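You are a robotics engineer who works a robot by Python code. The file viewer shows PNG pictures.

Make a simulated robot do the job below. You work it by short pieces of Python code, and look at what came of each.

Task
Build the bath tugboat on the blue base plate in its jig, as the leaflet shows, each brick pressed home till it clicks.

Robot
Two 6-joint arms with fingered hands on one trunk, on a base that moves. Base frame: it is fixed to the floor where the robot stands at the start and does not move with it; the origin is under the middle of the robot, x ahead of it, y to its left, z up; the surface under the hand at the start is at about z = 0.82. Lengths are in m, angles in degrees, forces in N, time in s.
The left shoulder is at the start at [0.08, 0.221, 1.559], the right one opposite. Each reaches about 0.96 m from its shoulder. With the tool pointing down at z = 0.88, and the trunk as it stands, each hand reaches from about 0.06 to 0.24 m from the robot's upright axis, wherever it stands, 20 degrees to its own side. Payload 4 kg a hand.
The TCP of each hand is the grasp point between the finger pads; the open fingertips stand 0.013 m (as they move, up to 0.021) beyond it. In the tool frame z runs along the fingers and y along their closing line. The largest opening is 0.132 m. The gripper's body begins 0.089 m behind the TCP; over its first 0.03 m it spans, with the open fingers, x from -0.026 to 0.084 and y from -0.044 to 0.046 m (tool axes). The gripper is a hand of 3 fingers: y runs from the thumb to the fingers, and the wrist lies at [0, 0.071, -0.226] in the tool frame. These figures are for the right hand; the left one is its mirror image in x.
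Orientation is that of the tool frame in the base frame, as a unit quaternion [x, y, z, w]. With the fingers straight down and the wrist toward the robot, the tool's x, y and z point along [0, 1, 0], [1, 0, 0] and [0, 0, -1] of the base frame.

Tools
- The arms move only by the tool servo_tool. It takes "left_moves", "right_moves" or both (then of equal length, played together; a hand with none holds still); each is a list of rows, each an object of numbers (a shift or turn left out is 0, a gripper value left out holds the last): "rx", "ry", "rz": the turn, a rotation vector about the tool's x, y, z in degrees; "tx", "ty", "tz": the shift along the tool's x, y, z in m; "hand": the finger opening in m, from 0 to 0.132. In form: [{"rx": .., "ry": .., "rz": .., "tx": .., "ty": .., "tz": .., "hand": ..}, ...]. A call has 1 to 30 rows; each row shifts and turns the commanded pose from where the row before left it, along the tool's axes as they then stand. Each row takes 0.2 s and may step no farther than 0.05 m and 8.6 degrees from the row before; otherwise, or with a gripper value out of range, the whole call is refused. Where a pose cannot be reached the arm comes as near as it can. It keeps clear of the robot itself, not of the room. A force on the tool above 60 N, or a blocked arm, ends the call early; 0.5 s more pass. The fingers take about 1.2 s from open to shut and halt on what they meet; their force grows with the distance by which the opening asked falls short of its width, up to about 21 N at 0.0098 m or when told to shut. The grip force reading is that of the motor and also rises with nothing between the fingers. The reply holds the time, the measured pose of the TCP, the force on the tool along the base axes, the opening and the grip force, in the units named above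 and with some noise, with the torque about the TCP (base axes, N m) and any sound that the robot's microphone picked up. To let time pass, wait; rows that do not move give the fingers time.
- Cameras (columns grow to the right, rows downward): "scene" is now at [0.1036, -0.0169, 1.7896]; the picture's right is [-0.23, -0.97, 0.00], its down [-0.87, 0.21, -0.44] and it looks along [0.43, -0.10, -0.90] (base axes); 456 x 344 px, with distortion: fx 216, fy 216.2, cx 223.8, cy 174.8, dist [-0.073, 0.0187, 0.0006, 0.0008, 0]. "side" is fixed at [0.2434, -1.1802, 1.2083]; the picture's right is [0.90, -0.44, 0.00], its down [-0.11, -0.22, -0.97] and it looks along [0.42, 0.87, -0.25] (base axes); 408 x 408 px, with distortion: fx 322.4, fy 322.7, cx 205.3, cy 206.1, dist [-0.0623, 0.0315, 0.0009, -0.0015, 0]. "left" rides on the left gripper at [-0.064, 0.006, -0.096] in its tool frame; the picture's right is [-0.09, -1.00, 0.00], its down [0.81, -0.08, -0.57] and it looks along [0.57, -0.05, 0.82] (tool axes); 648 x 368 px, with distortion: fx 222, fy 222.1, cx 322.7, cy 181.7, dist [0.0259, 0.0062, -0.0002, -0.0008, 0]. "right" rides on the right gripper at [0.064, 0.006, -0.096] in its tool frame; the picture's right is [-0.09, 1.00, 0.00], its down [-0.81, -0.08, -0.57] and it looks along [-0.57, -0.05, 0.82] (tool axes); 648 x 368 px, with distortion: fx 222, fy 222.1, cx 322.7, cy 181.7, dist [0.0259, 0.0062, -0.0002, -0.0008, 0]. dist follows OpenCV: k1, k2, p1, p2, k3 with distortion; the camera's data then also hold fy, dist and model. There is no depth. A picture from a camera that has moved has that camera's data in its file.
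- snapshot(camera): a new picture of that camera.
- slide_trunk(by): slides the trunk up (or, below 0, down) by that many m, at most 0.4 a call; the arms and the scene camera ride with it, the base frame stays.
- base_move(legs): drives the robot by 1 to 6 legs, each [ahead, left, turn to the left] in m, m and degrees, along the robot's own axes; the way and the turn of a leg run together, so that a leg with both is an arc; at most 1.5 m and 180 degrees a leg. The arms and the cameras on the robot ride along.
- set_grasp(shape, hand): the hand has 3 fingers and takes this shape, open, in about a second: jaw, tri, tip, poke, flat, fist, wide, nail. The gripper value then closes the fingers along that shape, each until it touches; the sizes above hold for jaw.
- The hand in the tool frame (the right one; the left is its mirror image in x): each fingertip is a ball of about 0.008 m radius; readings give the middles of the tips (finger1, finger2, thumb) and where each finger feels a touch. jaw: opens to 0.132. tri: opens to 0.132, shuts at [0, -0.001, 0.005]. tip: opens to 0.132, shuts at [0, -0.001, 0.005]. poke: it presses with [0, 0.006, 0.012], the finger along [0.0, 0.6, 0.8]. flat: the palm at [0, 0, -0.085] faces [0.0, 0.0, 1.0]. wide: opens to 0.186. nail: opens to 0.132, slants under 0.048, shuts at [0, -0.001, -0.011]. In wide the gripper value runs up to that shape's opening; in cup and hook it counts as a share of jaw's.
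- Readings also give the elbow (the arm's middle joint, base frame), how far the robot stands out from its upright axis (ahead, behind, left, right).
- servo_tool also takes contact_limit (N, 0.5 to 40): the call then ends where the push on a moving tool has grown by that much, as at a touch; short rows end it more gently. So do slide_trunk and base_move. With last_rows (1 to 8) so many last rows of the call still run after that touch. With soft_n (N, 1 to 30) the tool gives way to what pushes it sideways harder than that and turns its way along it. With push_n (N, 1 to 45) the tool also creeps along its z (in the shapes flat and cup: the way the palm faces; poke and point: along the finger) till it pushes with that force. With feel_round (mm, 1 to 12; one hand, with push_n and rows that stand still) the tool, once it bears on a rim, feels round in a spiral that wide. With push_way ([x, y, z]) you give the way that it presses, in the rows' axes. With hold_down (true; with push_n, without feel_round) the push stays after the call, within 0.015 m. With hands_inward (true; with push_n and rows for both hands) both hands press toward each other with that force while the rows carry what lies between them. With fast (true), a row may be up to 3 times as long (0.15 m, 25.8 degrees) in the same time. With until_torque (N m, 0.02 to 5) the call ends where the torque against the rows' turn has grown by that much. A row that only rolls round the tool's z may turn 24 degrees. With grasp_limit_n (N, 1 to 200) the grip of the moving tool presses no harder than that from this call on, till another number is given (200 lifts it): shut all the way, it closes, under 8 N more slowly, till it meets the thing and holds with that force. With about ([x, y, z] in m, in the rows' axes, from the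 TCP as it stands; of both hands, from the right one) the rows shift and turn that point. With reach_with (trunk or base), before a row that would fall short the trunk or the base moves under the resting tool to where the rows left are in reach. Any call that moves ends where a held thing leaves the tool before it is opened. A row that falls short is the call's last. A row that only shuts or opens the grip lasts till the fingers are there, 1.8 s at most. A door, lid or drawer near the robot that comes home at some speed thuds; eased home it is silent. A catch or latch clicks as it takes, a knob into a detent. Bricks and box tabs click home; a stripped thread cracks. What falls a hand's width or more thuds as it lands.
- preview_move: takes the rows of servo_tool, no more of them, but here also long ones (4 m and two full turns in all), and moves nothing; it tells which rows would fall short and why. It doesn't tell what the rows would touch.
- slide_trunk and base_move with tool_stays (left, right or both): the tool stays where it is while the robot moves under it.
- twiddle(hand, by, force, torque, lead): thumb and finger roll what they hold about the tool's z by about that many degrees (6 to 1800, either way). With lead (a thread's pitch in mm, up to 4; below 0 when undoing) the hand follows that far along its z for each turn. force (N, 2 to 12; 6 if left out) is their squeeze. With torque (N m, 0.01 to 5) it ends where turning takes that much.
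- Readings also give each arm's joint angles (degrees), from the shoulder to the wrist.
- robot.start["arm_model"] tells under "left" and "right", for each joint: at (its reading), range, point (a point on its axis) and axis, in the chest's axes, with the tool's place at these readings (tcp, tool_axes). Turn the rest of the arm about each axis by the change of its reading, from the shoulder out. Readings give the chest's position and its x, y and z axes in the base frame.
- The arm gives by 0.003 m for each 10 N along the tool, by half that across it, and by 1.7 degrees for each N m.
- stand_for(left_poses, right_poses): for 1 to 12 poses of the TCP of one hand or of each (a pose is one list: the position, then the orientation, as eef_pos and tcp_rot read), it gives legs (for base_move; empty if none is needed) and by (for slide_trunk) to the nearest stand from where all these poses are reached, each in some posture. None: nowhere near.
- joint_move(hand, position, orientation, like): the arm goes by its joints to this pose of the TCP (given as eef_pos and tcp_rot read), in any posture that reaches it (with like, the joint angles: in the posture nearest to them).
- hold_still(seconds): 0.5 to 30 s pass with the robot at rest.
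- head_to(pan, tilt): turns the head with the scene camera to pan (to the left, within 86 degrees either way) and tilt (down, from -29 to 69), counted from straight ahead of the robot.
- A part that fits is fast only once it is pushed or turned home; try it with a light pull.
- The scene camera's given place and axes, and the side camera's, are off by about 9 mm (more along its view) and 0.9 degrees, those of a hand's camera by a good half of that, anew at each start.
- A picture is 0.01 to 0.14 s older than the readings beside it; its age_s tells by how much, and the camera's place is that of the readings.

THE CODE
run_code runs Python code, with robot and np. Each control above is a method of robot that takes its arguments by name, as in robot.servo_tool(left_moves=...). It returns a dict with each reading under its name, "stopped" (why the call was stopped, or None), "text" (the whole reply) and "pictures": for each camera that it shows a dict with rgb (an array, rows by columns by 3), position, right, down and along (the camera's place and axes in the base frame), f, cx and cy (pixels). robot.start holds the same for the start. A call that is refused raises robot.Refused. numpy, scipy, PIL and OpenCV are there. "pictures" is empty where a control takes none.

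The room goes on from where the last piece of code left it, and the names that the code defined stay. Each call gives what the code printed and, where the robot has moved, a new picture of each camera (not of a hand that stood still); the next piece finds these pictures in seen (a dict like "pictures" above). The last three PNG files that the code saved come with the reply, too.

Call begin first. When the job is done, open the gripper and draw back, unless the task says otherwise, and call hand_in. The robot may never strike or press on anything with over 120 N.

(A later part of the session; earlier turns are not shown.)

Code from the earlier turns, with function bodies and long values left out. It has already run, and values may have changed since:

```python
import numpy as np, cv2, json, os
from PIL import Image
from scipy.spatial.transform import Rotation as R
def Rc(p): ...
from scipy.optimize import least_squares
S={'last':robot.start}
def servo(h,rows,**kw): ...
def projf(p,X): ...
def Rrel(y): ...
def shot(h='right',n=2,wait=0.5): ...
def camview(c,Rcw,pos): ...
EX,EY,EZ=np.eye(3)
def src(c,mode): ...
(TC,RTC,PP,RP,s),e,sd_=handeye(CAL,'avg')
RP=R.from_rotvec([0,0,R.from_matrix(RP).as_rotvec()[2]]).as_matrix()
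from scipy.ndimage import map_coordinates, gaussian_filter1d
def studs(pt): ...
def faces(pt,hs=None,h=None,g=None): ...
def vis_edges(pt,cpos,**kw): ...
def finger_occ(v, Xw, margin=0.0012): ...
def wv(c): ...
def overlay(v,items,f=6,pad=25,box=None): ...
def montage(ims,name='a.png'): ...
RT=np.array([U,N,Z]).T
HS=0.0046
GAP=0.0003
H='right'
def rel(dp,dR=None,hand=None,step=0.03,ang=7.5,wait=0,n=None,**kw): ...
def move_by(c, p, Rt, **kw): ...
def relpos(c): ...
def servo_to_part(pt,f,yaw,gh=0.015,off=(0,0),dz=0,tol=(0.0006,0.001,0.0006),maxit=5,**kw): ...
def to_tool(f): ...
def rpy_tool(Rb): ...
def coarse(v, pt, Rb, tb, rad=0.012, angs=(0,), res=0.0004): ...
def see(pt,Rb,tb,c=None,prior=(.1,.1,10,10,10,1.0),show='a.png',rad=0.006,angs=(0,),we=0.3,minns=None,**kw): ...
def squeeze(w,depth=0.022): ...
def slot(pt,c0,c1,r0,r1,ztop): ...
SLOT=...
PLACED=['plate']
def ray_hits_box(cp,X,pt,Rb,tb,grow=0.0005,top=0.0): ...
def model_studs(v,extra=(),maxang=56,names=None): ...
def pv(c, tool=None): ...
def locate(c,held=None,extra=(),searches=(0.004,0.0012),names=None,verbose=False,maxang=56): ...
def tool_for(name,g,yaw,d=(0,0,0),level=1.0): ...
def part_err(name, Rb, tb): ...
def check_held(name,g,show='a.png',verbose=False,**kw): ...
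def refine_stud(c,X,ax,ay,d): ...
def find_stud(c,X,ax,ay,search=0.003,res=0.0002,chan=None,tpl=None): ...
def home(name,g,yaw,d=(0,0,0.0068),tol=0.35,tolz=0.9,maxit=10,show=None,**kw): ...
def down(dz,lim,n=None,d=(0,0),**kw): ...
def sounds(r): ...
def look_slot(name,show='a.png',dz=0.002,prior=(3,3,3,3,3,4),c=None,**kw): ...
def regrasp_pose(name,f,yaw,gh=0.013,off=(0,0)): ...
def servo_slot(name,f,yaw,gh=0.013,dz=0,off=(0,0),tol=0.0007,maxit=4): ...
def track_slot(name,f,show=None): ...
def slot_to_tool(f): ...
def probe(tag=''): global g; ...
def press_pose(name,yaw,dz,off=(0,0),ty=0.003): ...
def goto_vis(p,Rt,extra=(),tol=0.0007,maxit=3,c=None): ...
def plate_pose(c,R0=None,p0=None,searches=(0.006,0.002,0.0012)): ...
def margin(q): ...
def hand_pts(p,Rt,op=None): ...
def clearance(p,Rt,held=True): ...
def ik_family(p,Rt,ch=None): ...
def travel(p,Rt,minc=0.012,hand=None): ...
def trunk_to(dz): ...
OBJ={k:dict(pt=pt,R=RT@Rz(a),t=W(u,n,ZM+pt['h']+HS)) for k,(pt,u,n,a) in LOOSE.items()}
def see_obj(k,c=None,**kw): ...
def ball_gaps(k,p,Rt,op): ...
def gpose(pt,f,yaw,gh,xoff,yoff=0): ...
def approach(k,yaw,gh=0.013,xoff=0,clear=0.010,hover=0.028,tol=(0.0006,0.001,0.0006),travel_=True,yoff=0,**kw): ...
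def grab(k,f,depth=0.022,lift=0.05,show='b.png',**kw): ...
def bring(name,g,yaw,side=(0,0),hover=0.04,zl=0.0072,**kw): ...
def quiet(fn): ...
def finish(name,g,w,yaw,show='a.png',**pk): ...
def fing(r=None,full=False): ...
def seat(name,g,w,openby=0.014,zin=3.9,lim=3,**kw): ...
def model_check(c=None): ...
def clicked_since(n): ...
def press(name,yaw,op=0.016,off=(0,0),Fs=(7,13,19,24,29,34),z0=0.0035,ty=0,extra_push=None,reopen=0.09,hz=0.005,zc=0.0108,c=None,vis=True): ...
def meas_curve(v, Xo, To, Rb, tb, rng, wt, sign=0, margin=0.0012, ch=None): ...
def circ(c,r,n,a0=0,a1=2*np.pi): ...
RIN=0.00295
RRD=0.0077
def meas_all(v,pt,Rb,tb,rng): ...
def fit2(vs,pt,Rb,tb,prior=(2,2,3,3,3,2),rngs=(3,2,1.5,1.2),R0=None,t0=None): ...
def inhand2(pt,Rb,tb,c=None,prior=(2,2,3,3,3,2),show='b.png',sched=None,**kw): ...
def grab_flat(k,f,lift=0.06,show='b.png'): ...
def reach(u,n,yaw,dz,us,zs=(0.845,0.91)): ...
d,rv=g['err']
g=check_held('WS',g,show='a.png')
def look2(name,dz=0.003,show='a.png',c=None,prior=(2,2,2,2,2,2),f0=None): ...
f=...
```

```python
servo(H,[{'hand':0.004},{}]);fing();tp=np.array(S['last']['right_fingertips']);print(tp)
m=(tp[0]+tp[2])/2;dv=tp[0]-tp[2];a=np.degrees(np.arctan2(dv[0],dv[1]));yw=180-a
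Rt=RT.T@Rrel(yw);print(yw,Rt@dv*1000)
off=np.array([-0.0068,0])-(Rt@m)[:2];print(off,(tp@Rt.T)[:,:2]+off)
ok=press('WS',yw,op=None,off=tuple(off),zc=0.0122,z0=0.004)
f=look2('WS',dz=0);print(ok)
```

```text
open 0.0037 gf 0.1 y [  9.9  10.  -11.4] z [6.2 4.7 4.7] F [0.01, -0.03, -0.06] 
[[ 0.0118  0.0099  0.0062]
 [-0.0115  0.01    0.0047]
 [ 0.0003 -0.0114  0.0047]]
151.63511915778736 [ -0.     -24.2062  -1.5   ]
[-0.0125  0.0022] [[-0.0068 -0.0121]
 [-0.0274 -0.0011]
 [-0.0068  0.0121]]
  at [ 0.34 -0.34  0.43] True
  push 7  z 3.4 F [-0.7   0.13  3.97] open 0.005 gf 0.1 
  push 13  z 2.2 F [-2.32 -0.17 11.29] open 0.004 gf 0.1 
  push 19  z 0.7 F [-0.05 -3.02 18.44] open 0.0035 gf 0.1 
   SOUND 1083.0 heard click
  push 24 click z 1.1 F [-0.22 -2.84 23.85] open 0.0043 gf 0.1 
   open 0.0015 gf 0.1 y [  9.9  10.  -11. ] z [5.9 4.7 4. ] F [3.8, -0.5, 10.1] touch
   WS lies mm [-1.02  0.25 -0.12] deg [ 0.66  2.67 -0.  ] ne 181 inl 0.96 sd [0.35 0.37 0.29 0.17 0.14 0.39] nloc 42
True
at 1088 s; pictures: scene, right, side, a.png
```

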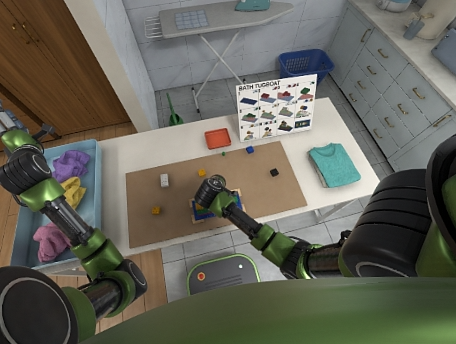

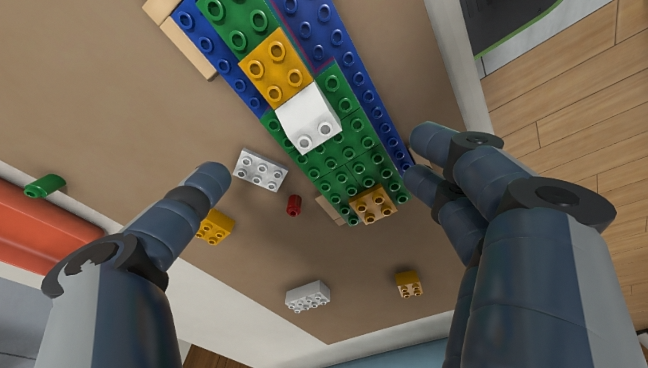

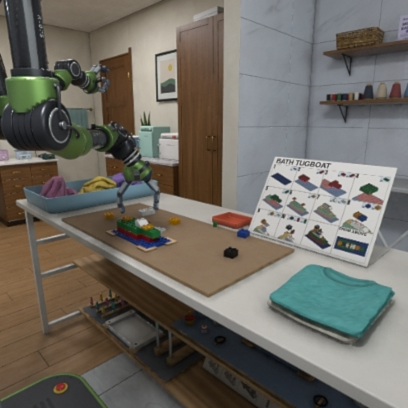

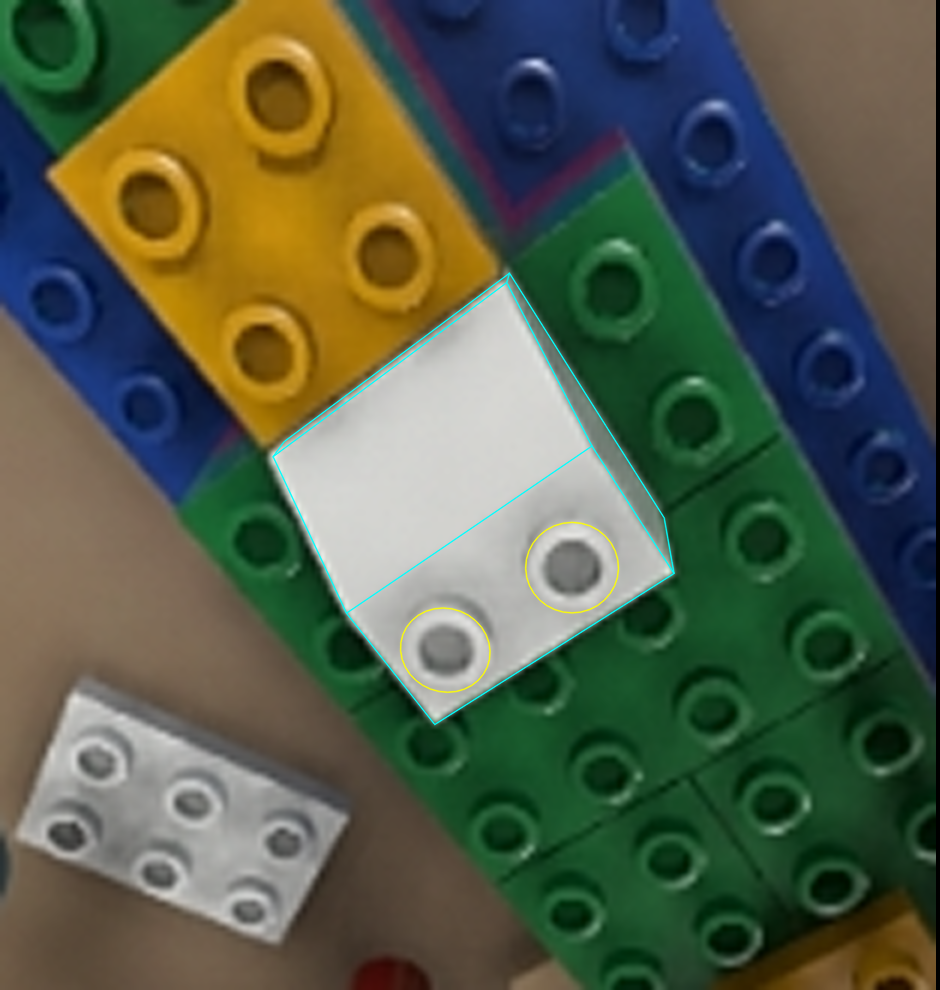

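```python
s=SLOT['WS'];v=pv(f['c'])
for lip in (0.0064,0.0055,0.0048,0.004):
    pt=dict(s['pt'],lip=lip);ff=fit2([v],pt,s['R'],s['t'],prior=(2,2,2,2,2,2));d,rv=part_err('WS',RP@ff['R'],PP+RP@ff['t']);print(lip,d.round(2),rv.round(2),round(ff['re'],3),round(ff['inl'],2),((ff['t']-s['t'])*1000).round(2))
x0,y0,x1,y1=255,60,360,175
raw=cv2.resize(v['rgb'][y0:y1,x0:x1],None,fx=8,fy=8,interpolation=cv2.INTER_CUBIC)
montage([raw,overlay(v,[(dict(s['pt'],lip=0.0048),s['R'],s['t'])],8,box=(x0,y0,x1,y1))],'a.png')
```

```text
0.0064 [-1.02  0.25 -0.12] [ 0.66  2.67 -0.  ] 0.153 0.96 [ 0.09 -0.02 -0.14]
0.0055 [-1.06  0.25 -0.25] [ 0.58  2.64 -0.02] 0.152 0.96 [ 0.04  0.01 -0.28]
0.0048 [-1.07  0.25 -0.32] [ 0.53  2.63 -0.04] 0.144 0.95 [ 0.02  0.03 -0.34]
0.004 [-1.1   0.24 -0.42] [ 0.45  2.61 -0.03] 0.125 0.95 [-0.02  0.05 -0.45]
at 1088 s; pictures: a.png
```

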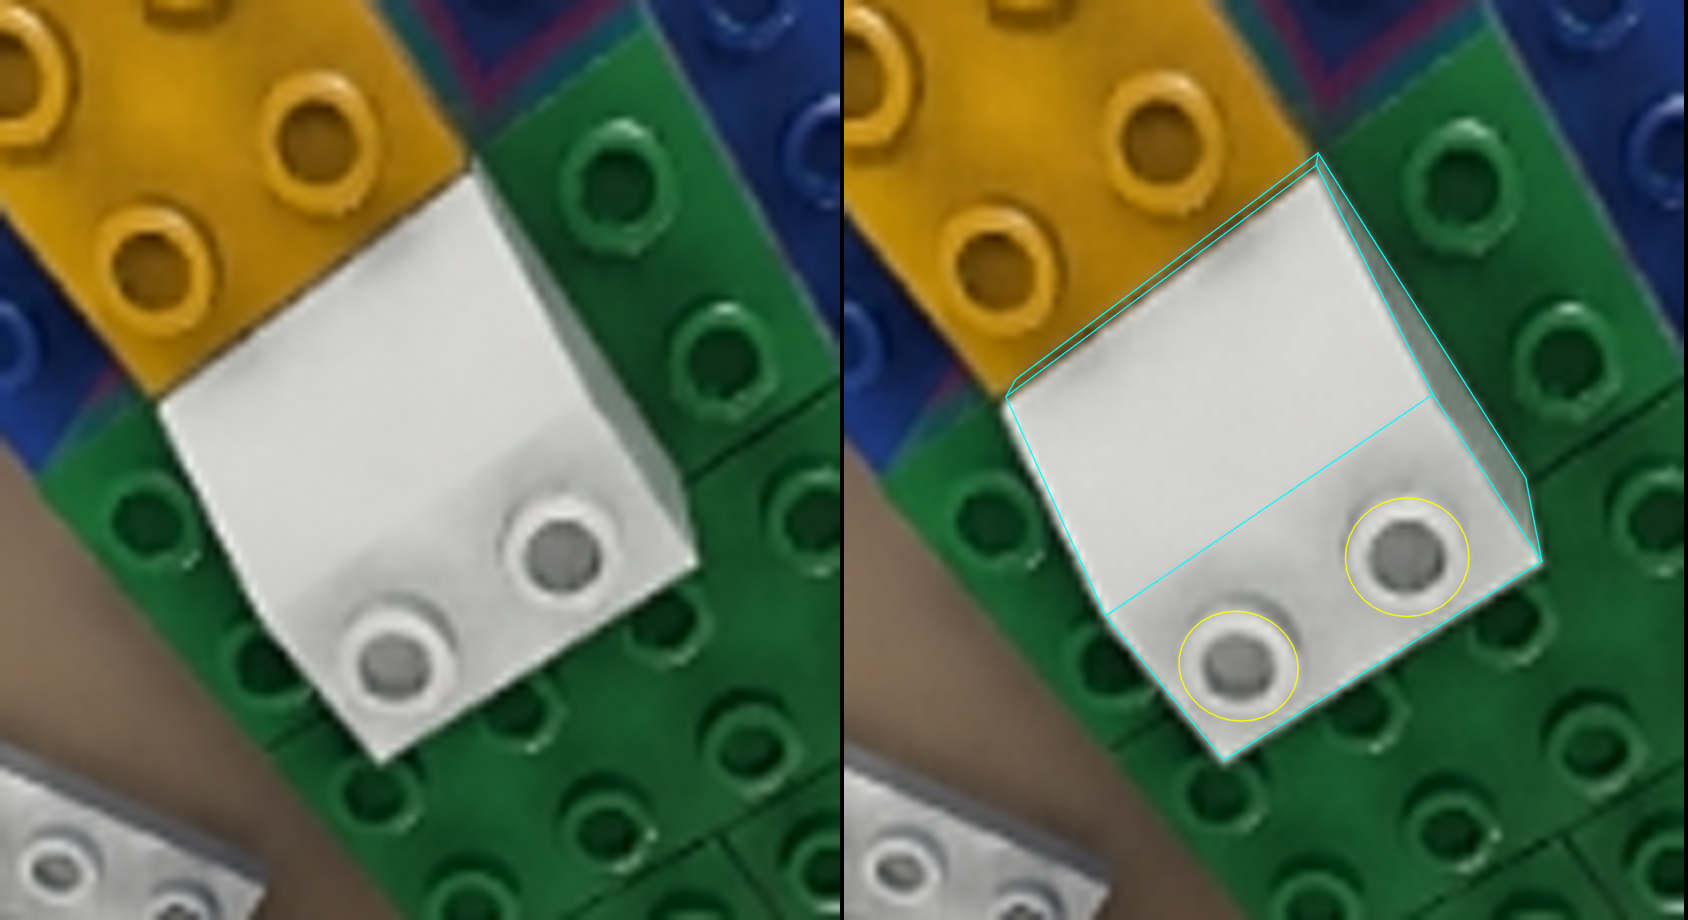

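```python
us=0.4865
for dz in (0.02,-0.05,-0.1,-0.14,-0.18):
    print(dz,'w4',reach(0.089,0.603,-90,dz,us),'slot',reach(0.287,0.414,180,dz,us,(0.89,0.94)),
      'y1',[reach(0.28,0.603,y,dz,us) for y in (187,-83,97)],'y2',[reach(0.034,0.456,y,dz,us) for y in (168,-102)],'bl',reach(0.558,0.68,98,dz,us),'bk',reach(0.639,0.52,102,dz,us),'wp',[reach(0.307,0.501,y,dz,us) for y in (207,117,-63)])
```

```text
0.02 w4 (-1, -32) slot (36, -37) y1 [(10, -23), (-1, -14), (-1, -28)] y2 [(-1, -56), (-1, -46)] bl (-1, 0) bk (45, 11) wp [(-1, -22), (28, -32), (24, -14)]
-0.05 w4 (-1, -32) slot (30, -37) y1 [(13, -23), (27, -14), (-1, -28)] y2 [(21, -56), (29, -46)] bl (-1, 0) bk (35, 11) wp [(-1, -21), (19, -32), (14, -14)]
-0.1 w4 (-1, -32) slot (23, -37) y1 [(11, -23), (26, -14), (11, -28)] y2 [(35, -56), (27, -46)] bl (24, 0) bk (29, 11) wp [(-1, -21), (13, -32), (8, -14)]
-0.14 w4 (22, -32) slot (18, -37) y1 [(9, -23), (21, -14), (6, -28)] y2 [(30, -56), (25, -46)] bl (25, 0) bk (24, 11) wp [(-1, -21), (8, -32), (3, -14)]
-0.18 w4 (35, -32) slot (13, -37) y1 [(8, -23), (16, -14), (1, -28)] y2 [(25, -56), (22, -46)] bl (20, 0) bk (19, 11) wp [(-1, -21), (3, -32), (-1, -14)]
at 1088 s; pictures: none, as the robot has not moved
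```

```python
rel([0,0,-0.04]);trunk_to(-0.145)
f=quiet(approach)('w4',-90,xoff=-0.001)
montage([overlay(wv(f['c']),[(OBJ['w4']['pt'],f['R'],f['t'])],5,40)],'a.png');fing();print(to_tool(f)[1]*1000,f['w'])
```

```text
trunk [0.0877, -0.2537, 1.4118] None [0.3221 0.4158 0.9787]
  travel rows 40 clear 0.026 q [-32.2, 40.0, 0.0, 53.4, 34.7, -72.7, 117.8] err 0.002
  yaw -93.3 w 0.032 gaps {}
  err mm [-1.09 -0.02  0.54] deg [-0.13  0.23  0.06]
  see [0.0943 0.5987 0.8553] ang 86.61 ns 8 ne 153 rs 0.09 re 0.26
  err mm [ 0.13 -0.25  0.47] deg [-0.02 -0.29  0.06]
   open 0.0417 gf 0.1 y [ 29.   28.7 -30. ] z [5.1 4.5 4. ] F [0.02, 0.09, 0.05] 
[-0.8399 -0.2568 -5.6342] 0.032
at 1108 s; pictures: scene, right, left, side, a.png
```

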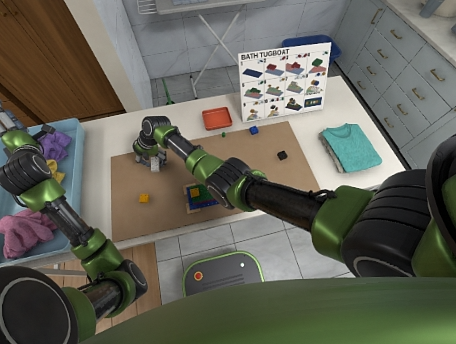

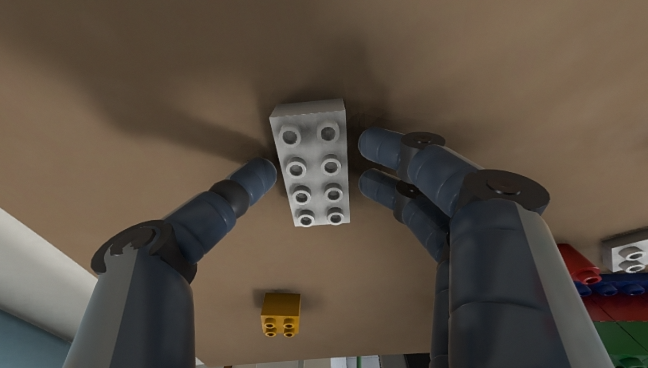

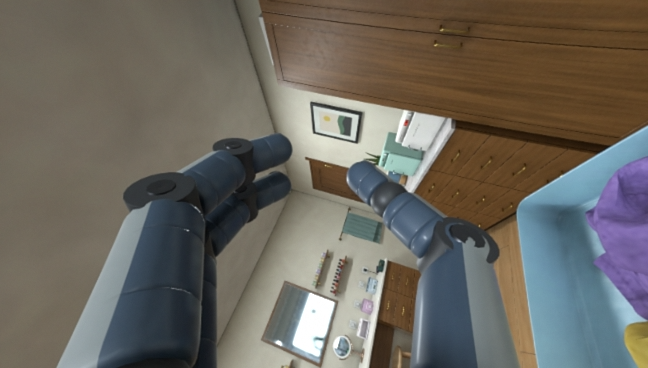

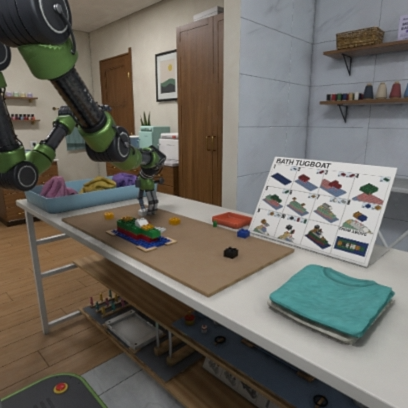

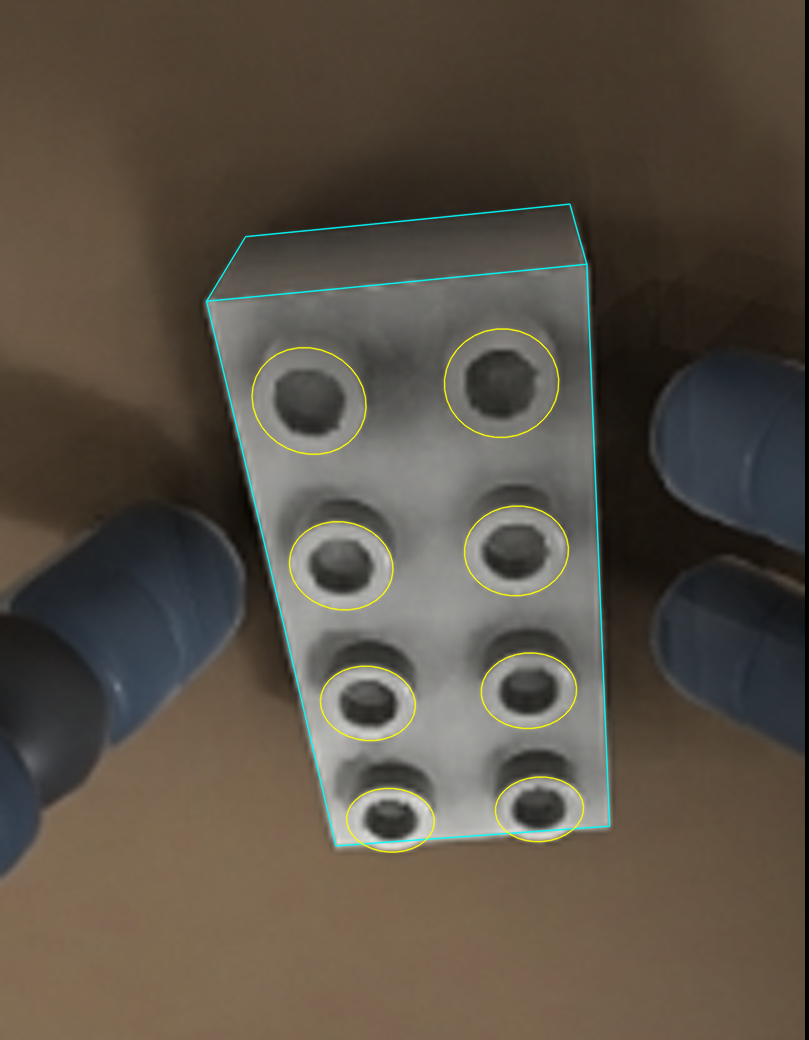

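```python
g=quiet(grab)('w4',f);rel([0,0,-0.05])
p,Rt=tool_for('W4',g,180,(-0.002,0,0.06));travel(p,Rt);trunk_to(-0.05)
g=quiet(bring)('W4',g,180,side=(-0.0016,0),zl=0.009)
g=quiet(home)('W4',g,180,d=(-0.0005,0,0.0082),tolz=0.8,show='a.png');fing()
```

```text
inhand mm [-0.9   2.08 -6.4 ] rpy [ 2.72 -0.61  0.06] ne 293 re 0.18 inl 0.97 sd [0.22 0.13 0.08 0.06 0.03 0.1 ]
  inhand mm [-0.95  1.77 -6.08] rpy [ 1.85 -0.54  0.13] ne 292 re 0.15 inl 0.95 sd [0.22 0.13 0.07 0.06 0.03 0.1 ]
   open 0.0303 gf 20.8 y [ 21.5  22.1 -21.1] z [4.8 4.3 2.7] F [0.36, -0.15, -0.15] touch
  travel rows 44 clear 0.032 q [-37.3, -1.6, 0.0, 123.1, -22.7, -89.9, -148.8] err 0.0018
  trunk [0.087, -0.2532, 1.5056] None [0.2852 0.4147 0.9546]
  travel rows 2 clear 0.012 q [-37.0, -6.2, 0.0, 107.8, -23.9, -71.5, -141.1] err 0.001
  inhand mm [-0.91  1.87 -5.96] rpy [ 1.81 -0.51  0.13] ne 284 re 0.13 inl 0.97 sd [0.22 0.13 0.07 0.06 0.03 0.09]
   W4 off slot mm [-1.77 -0.64 38.85] deg [-0.1  -0.06  0.09] n 5 F [0.14, 0.32, 0.02]
  inhand mm [-0.9   1.86 -5.99] rpy [ 1.78 -0.51  0.12] ne 286 re 0.12 inl 0.98 sd [0.22 0.13 0.07 0.06 0.03 0.1 ]
  locate failed 22 3

Traceback (most recent call last):
  File "code61", line 9, in w
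    with contextlib.redirect_stdout(buf): out=fn(*a,**k)
                                              ~~^^^^^^^^
  File "code58", line 5, in bring
    g=home(name,g,yaw,d=(side[0],side[1],0.028),tol=1.0,tolz=2,maxit=3,**kw)
  File "code40", line 11, in home
    g=check_held(name,g,show=show,**kw)
  File "code36", line 63, in check_held
    if locate(c,(pt,g['R'],g['t']),verbose=verbose) is None: raise Exception('no location')
                                                             ^^^^^^^^^^^^^^^^^^^^^^^^^^^^^^
Exception: no location
at 1131 s; pictures: scene, right, left, side, b.png
```

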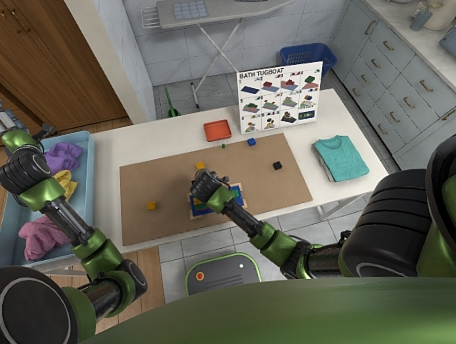

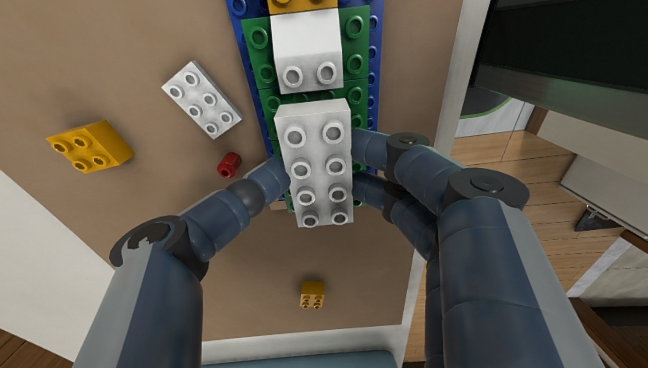

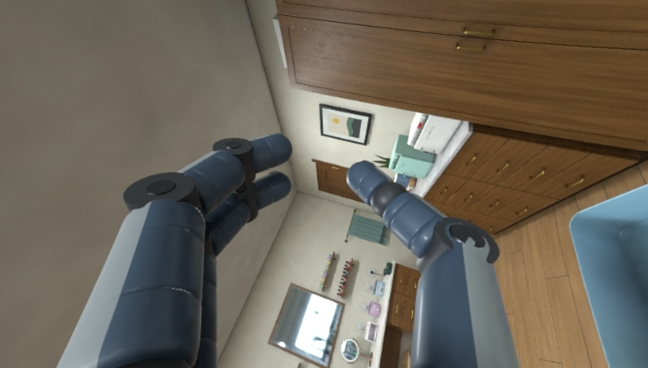

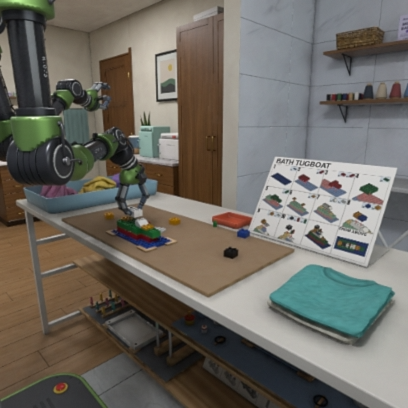

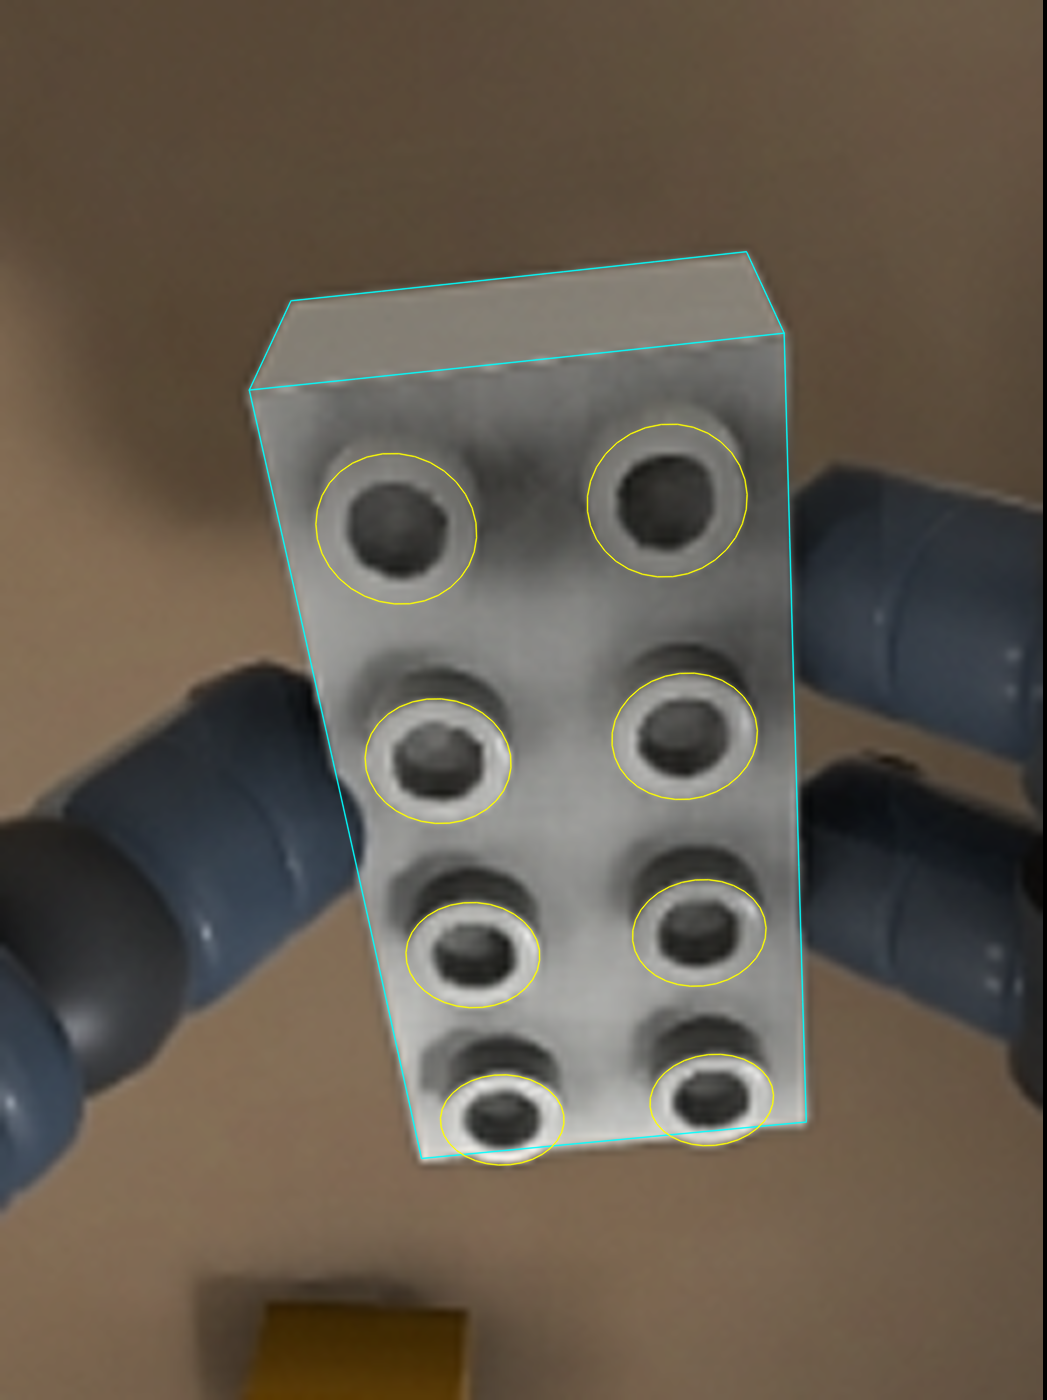

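```python
print(RIN,RRD,GAP)
c=shot();v=pv(c);p_,R_=v['tool']
im=overlay(v,[(SLOT[n]['pt'],SLOT[n]['R'],SLOT[n]['t']) for n in ('WS','G4','G3')],5,box=(200,0,420,230));Image.fromarray(im).save('a.png')
```

```text
0.00295 0.0077 0.0003
at 1131 s; pictures: scene, side, a.png
```

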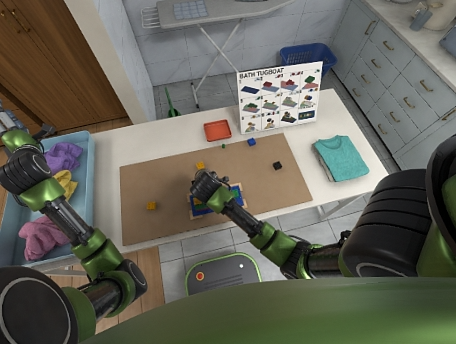

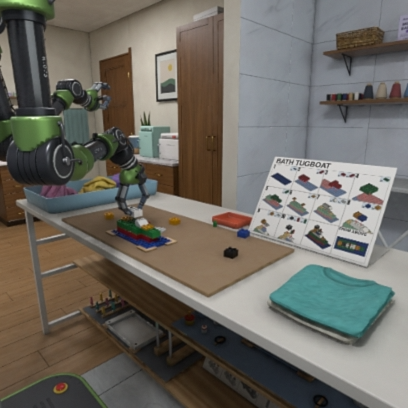

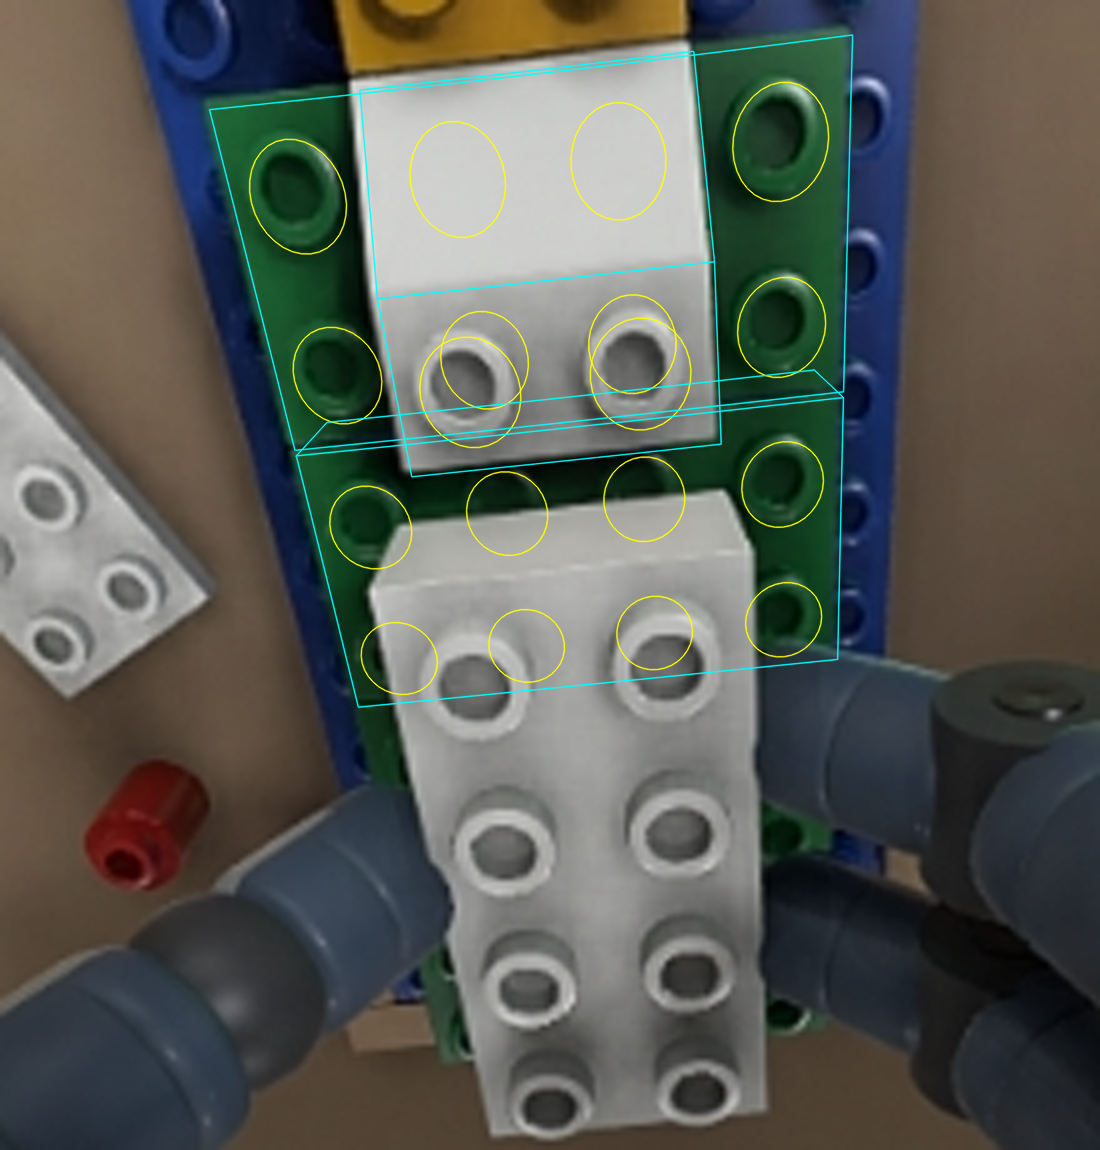

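```python
def planes(pt):
    if pt['kind']=='round':
        a=np.arange(12)*np.pi/6;n=np.r_[np.c_[np.cos(a),np.sin(a),0*a],[[0,0,1],[0,0,-1]]];return n,np.r_[[RRD]*12,-HS,HS+pt['h']]
    V,F=faces(pt);n=[];d=[]
    for f_ in F:
        k=np.cross(V[f_[1]]-V[f_[0]],V[f_[2]]-V[f_[1]]);k/=np.linalg.norm(k);n.append(k);d.append(k@V[f_[0]])
    return np.array(n),np.array(d)
def hits(cp,X,pt,Rb,tb,grow=0.0,back=0.0012):
    n,d=planes(pt);o=Rb.T@(cp-tb);D=(X-tb)@Rb-o;L=np.linalg.norm(D,axis=1);D=D/L[:,None]
    den=D@n.T;den=np.where(np.abs(den)<1e-9,1e-9,den);t=((d+grow)-n@o)/den
    tn=np.where(den<0,t,-1).max(1);tf=np.where(den>0,t,9).min(1)
    return (tn<tf)&(tn<L-back)
def stud_hits(cp,X,G,rad=0.0053):
    # sight lines through any stud (G: stud tops) that stands in front of the point
    D=X-cp;L=np.linalg.norm(D,axis=1);D=D/L[:,None];out=np.zeros(len(X),bool)
    for dz in (0,-0.0023,-0.0044):
        t=((G[:,2]+dz-cp[2])[None,:])/D[:,2:3];P=cp[None,None,:2]+D[:,None,:2]*t[...,None]
        out|=((np.linalg.norm(P-G[None,:,:2],axis=2)<rad)&(t<L[:,None]-0.001)&(t>0)).any(1)
    return out
def locate2(c,held=None,extra=(),names=None,rngs=(4,2.5,1.5,1.2),verbose=False,x0=None,**kw):
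    c.pop('vis',None);v=pv(c);p,Rt=v['tool'];R0=Rc(v);pos0=v['position'].copy();ex=list(extra)
    if held: ex.append((held[0],Rt@held[1],p+Rt@held[2]))
    allp=[(SLOT[n]['pt'],SLOT[n]['R'],SLOT[n]['t']) for n in PLACED];x=np.zeros(6) if x0 is None else x0.copy()
    G=np.vstack([studs(a)@b.T+t for a,b,t in allp+ex])
    mk=lambda x:dict(camview(c,R.from_rotvec(x[:3]).as_matrix()@R0,pos0+x[3:]),tool=(p+x[3:],Rt))
    for rng in rngs:
        vv=mk(x);cp=vv['position'];M=[];ow=[]
        for n in (names or PLACED):
            s=SLOT[n]
            for m in meas_all(vv,s['pt'],s['R'],s['t'],rng): M.append((s['R']@m[0]+s['t'],)+tuple(m[1:]));ow.append(n)
        X,uv,nr,w0=[np.array([m[k] for m in M]) for k in range(4)];ow=np.array(ow)
        d=cp-X;ok=(d[:,2]/np.linalg.norm(d,axis=1)>np.cos(np.radians(62)))&~stud_hits(cp,X,G)
        for a,b,t in allp: ok&=~hits(cp,X,a,b,t)
        for n in PLACED:
            s=SLOT[n];ok&=~(hits(cp,X,s['pt'],s['R'],s['t'],0.001,0.006)&(ow!=n))
        for a,b,t in ex: ok&=~hits(cp,X,a,b,t+(x[3:] if held and a is held[0] else 0),0.0012,0.0)
        X,uv,nr,w0,ow=X[ok],uv[ok],nr[ok],w0[ok],ow[ok]
        if len(X)<40: print('  locate2 failed',len(X));return None
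        w0=w0*np.where(ow=='plate',0.5,1);e_=lambda x:((projf(mk(x),X)-uv)*nr).sum(1);w=w0
        for it in range(4):
            s=least_squares(lambda x:np.r_[e_(x)*w/0.3,x[:3]/np.radians(0.08),x[3:]/0.003],x,x_scale=[1e-3]*6);x=s.x
            e=e_(x);w=w0/np.sqrt(1+(e/(0.35 if it else 1))**2)
    Rv=RP@R.from_rotvec(x[:3]).as_matrix()@R0@RTC.T;c['vis']=(PP+RP@(pos0+x[3:])-Rv@TC,Rv);c['loc']=(X,uv,np.abs(e),ow);c['inl']=(np.abs(e)<0.6).mean()
    if verbose: print('  locate2 n',len(X),'med',np.median(np.abs(e)).round(2),'inl',c['inl'].round(2),'shift mm',(RP.T@(c['vis'][0]-src(c,'avg')[0])*1000).round(2),'rot',np.degrees(x[:3]).round(2))
    return c['vis']
import time
locate1=locate
t0=time.time();locate2(c,(SLOT['W4']['pt'],g['R'],g['t']),verbose=True);print(time.time()-t0)
v=pv(c);im=overlay(v,[(SLOT[n]['pt'],SLOT[n]['R'],SLOT[n]['t']) for n in ('WS',)],5,box=(200,0,420,230))
for q,e in zip(c['loc'][1],c['loc'][2]): cv2.circle(im,tuple((((q-[200,0]+0.5)*5-0.5)).round().astype(int).tolist()),2,(0,255,0) if e<0.6 else (255,0,255),-1)
Image.fromarray(im).save('a.png')
locate1(c,(SLOT['W4']['pt'],g['R'],g['t']),verbose=True)
```

```text
locate2 n 619 med 0.17 inl 0.96 shift mm [-0.76 -0.58 -0.31] rot [0.02 0.04 0.03]
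9.666391611099243
  locate n 4 of 22 med 0.03 shift mm [-0.77 -0.54 -0.01] rot [ 0.  0. -0.]
at 1131 s; pictures: a.png
```

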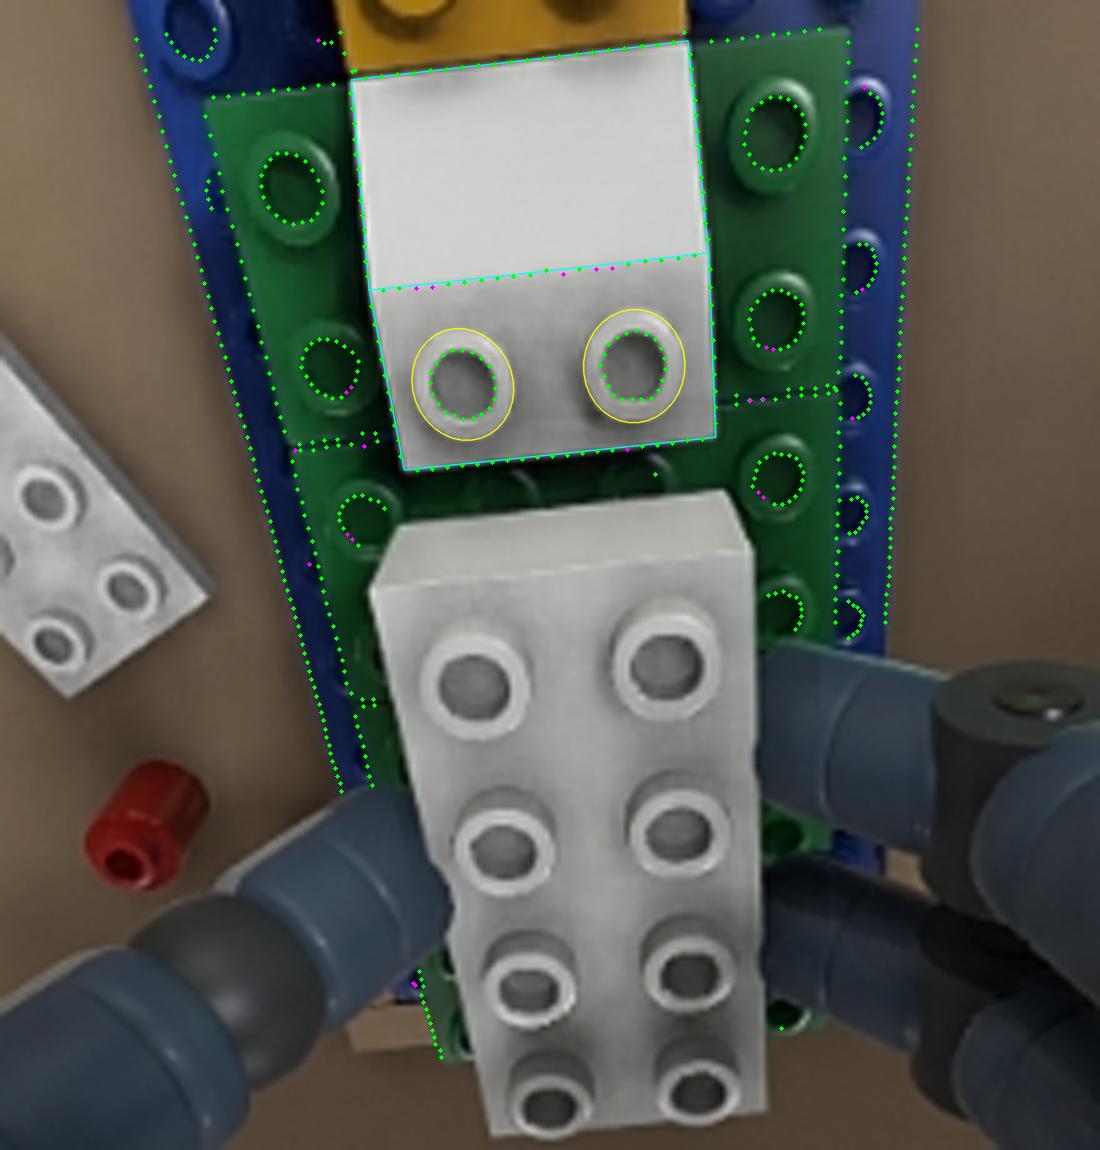

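```python
def model_pts(pt,cp):
    # points, tangent points, outward points, weight, sign (part's frame)
    X=[];Tn=[];O=[];w=[];sg=[]
    def add(x,t,o,wt,s): X.append(x);Tn.append(t);O.append(o);w.append(np.full(len(x),wt));sg.append(np.full(len(x),s))
    for st in studs(pt):
        x,(t,o)=circ(st,RIN,20);add(x,t,o,0.6,1)
    if pt['kind']=='round':
        a=np.arctan2(cp[1],cp[0]);D=np.hypot(cp[0],cp[1]);b=np.arccos(min(0.999,RRD/D))
        x,(t,o)=circ(np.array([0,0,-HS-0.0001]),RRD,20,a+b,a-b+2*np.pi);add(x,t,o,0.5,0)
        for s in (1,-1):
            e=np.array([np.cos(a+s*b),np.sin(a+s*b),0]);x=e*RRD+np.linspace(-HS-0.001,-HS-pt['h']+0.001,9)[:,None]*EZ;add(x,x+EZ*0.0005,x+e*0.0002,0.5,0)
    else:
        V,E=vis_edges(pt,cp)
        for (i,j),sil,cs in E:
            if cs<0.10 and not sil: continue
            L=np.linalg.norm(V[j]-V[i]);n=max(2,int(L/0.0015));s=np.linspace(0.0013/L,1-0.0013/L,n);x=V[i]+(V[j]-V[i])*s[:,None]
            add(x,x+(V[j]-V[i])/L*0.0005,x+(x-V.mean(0))*0.01,0.5 if sil else 0.2,0)
    return [np.concatenate(a) for a in (X,Tn,O,w,sg)]
def meas_vec(v,X,Tn,O,w,sg,rng):
    im=v['rgb'].astype(np.float32);uv=projf(v,X);d=projf(v,Tn)-uv;d/=np.linalg.norm(d,axis=1,keepdims=True);nr=np.c_[-d[:,1],d[:,0]]
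    nr*=np.where(((projf(v,O)-uv)*nr).sum(1)<0,-1,1)[:,None]
    ts=np.arange(-rng-1.5,rng+1.51,0.25);P=(uv[:,None]+ts[None,:,None]*nr[:,None]).astype(np.float32)
    rm=lambda P:cv2.remap(im,P[...,0],P[...,1],cv2.INTER_CUBIC)
    pr=rm(P);dd=d[:,None].astype(np.float32);pe=(pr+rm(P+dd)+rm(P-dd))/3
    mx,mn=pr.max(2),pr.min(2);ch=np.where(np.median((mx-mn)/(mx+1),axis=1)[:,None]>0.4,mx-0.9*mn,pr.mean(2))
    g=np.where(sg[:,None]>0,gaussian_filter1d(ch,1.6,axis=1,order=1,mode='nearest')*4,np.linalg.norm(gaussian_filter1d(pe,2.0,axis=1,order=1,mode='nearest'),axis=2)*4)
    rg=np.where(sg>0,min(rng,2.2),rng)[:,None];gw=np.where(np.abs(ts)[None]>rg,-1,g*np.exp(-0.5*(ts[None]/(rg*0.9))**2));m=gw.argmax(1);I=np.arange(len(m))
    for it in range(8):
        m=np.clip(m,1,len(ts)-2);a,b,c_=g[I,m-1],g[I,m],g[I,m+1];m=m+np.where((c_>b)&(c_>a),1,np.where(a>b,-1,0))
    m=np.clip(m,1,len(ts)-2);a,b,c_=g[I,m-1],g[I,m],g[I,m+1]
    t=ts[m]+0.25*0.5*(a-c_)/(a-2*b+c_-1e-9);ok=(b>=a)&(b>=c_)&(np.abs(ts[m])<=rg[:,0])&(b>np.where(sg>0,2.5,4))
    return X[ok],(uv+t[:,None]*nr)[ok],nr[ok],(w*np.minimum(1,b/np.where(sg>0,8,15)))[ok],ok
def visible(vv,X,ow,ex,G):
    cp=vv['position'];d=cp-X;ok=(d[:,2]/np.linalg.norm(d,axis=1)>np.cos(np.radians(62)))
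    dl=(X-cp)@Rc(vv);ok&=dl[:,2]>0.3*np.linalg.norm(dl,axis=1)
    uv=projf(vv,X);ok&=(uv[:,0]>6)&(uv[:,0]<641)&(uv[:,1]>6)&(uv[:,1]<361)
    def flt(fn):
        i=np.where(ok)[0]
        if len(i): ok[i[fn(i)]]=False
    for n in PLACED:
        s=SLOT[n];flt(lambda i:hits(cp,X[i],s['pt'],s['R'],s['t'])|(hits(cp,X[i],s['pt'],s['R'],s['t'],0.001,0.006)&(ow[i]!=n)))
    for a,b,t in ex: flt(lambda i:hits(cp,X[i],a,b,t,0.0012,0.0))
    flt(lambda i:finger_occ(vv,X[i],0.0012));flt(lambda i:stud_hits(cp,X[i],G));return ok
def locate2(c,held=None,extra=(),names=None,rngs=(4,2.5,1.5,1.2),verbose=False,**kw):
    c.pop('vis',None);v=pv(c);p,Rt=v['tool'];R0=Rc(v);pos0=v['position'].copy();x=np.zeros(6)
    mk=lambda x:dict(camview(c,R.from_rotvec(x[:3]).as_matrix()@R0,pos0+x[3:]),tool=(p+x[3:],Rt))
    for k,rng in enumerate(rngs):
        vv=mk(x);cp=vv['position']
        if k in (0,2):
            ex=list(extra)+([(held[0],Rt@held[1],p+x[3:]+Rt@held[2])] if held else [])
            G=np.vstack([studs(a)@b.T+t for a,b,t in [(SLOT[n]['pt'],SLOT[n]['R'],SLOT[n]['t']) for n in PLACED]+ex]);A=[];ow0=[]
            for n in (names or PLACED):
                s=SLOT[n];m=model_pts(s['pt'],s['R'].T@(cp-s['t']));A.append([q@s['R'].T+s['t'] for q in m[:3]]+[m[3]*(0.5 if n=='plate' else 1),m[4]]);ow0+=[n]*len(m[0])
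            A=[np.concatenate([a[i] for a in A]) for i in range(5)];ow0=np.array(ow0);ok=visible(vv,A[0],ow0,ex,G);A=[a[ok] for a in A];ow0=ow0[ok]
            if len(ow0)<40: print('  locate2 failed',len(ow0));return None
        X,uv,nr,w0,ok=meas_vec(vv,*A,rng);ow=ow0[ok]
        if len(X)<40: print('  locate2 failed',len(X));return None
        e_=lambda x:((projf(mk(x),X)-uv)*nr).sum(1);w=w0
        for it in range(4):
            s=least_squares(lambda x:np.r_[e_(x)*w/0.3,x[:3]/np.radians(0.08),x[3:]/0.003],x,x_scale=[1e-3]*6,max_nfev=4);x=s.x
            e=e_(x);w=w0/np.sqrt(1+(e/(0.35 if it else 1))**2)
    Rv=RP@R.from_rotvec(x[:3]).as_matrix()@R0@RTC.T;c['vis']=(PP+RP@(pos0+x[3:])-Rv@TC,Rv);c['loc']=(X,uv,np.abs(e),ow);c['inl']=(np.abs(e)<0.6).mean()
    if verbose or c['inl']<0.8: print('  locate2 n',len(X),'of',len(ow0),'med',np.median(np.abs(e)).round(2),'inl',c['inl'].round(2),'shift mm',(RP.T@(c['vis'][0]-src(c,'avg')[0])*1000).round(2),'rot',np.degrees(x[:3]).round(2))
    if c['inl']<0.65: c.pop('vis');return None
    return c['vis']
t0=time.time();locate2(c,(SLOT['W4']['pt'],g['R'],g['t']),verbose=True);print(time.time()-t0)
locate=locate2
g=check_held('W4',g,show=None,verbose=True)
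r=move_by(g['c'],*tool_for('W4',g,180,(-0.0016,0,0.009)),contact_limit=3);print(r['stopped'])
g=check_held('W4',g,show=None,verbose=True)
g=quiet(home)('W4',g,180,d=(-0.0005,0,0.0082),tolz=0.8,show='a.png');fing()
```

```text
locate2 n 610 of 649 med 0.17 inl 0.96 shift mm [-0.76 -0.57 -0.33] rot [0.02 0.03 0.03]
0.5242331027984619
  inhand mm [-0.9   1.86 -5.99] rpy [ 1.79 -0.51  0.14] ne 286 re 0.11 inl 0.98 sd [0.22 0.13 0.07 0.06 0.03 0.09]
  locate2 n 604 of 646 med 0.16 inl 0.95 shift mm [-0.73 -0.56 -0.38] rot [0.02 0.03 0.03]
   W4 off slot mm [-2.45  0.06 27.36] deg [0.4  0.26 0.11] n 604 F [0.37, 0.1, -0.4]
None
  inhand mm [-0.95  1.85 -5.94] rpy [ 1.86 -0.6   0.15] ne 287 re 0.16 inl 1.0 sd [0.24 0.14 0.07 0.06 0.03 0.1 ]
  locate2 n 669 of 694 med 0.19 inl 0.94 shift mm [ 0.07 -1.48 -0.33] rot [-0.02  0.12  0.02]
   W4 off slot mm [-1.74 -0.38  9.42] deg [-0.23 -0.06  0.11] n 669 F [0.25, 0.17, -0.23]
   W4 off slot mm [-0.12 -0.18  8.52] deg [-0.25 -0.1   0.11] n 668 F [0.12, -0.55, -0.04]
  inhand mm [-0.76  1.87 -6.21] rpy [ 1.83 -0.21  0.16] ne 273 re 0.14 inl 0.98 sd [0.26 0.15 0.07 0.07 0.03 0.11]
   W4 off slot mm [-0.15 -0.24  8.49] deg [-0.25 -0.06  0.12] n 668 F [-0.09, -0.35, -0.17]
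   open 0.03 gf 20.9 y [ 21.5  22.1 -20.2] z [4.8 4.3 3. ] F [-0.09, -0.35, -0.17] touch
at 1137 s; pictures: scene, right, side, a.png
```

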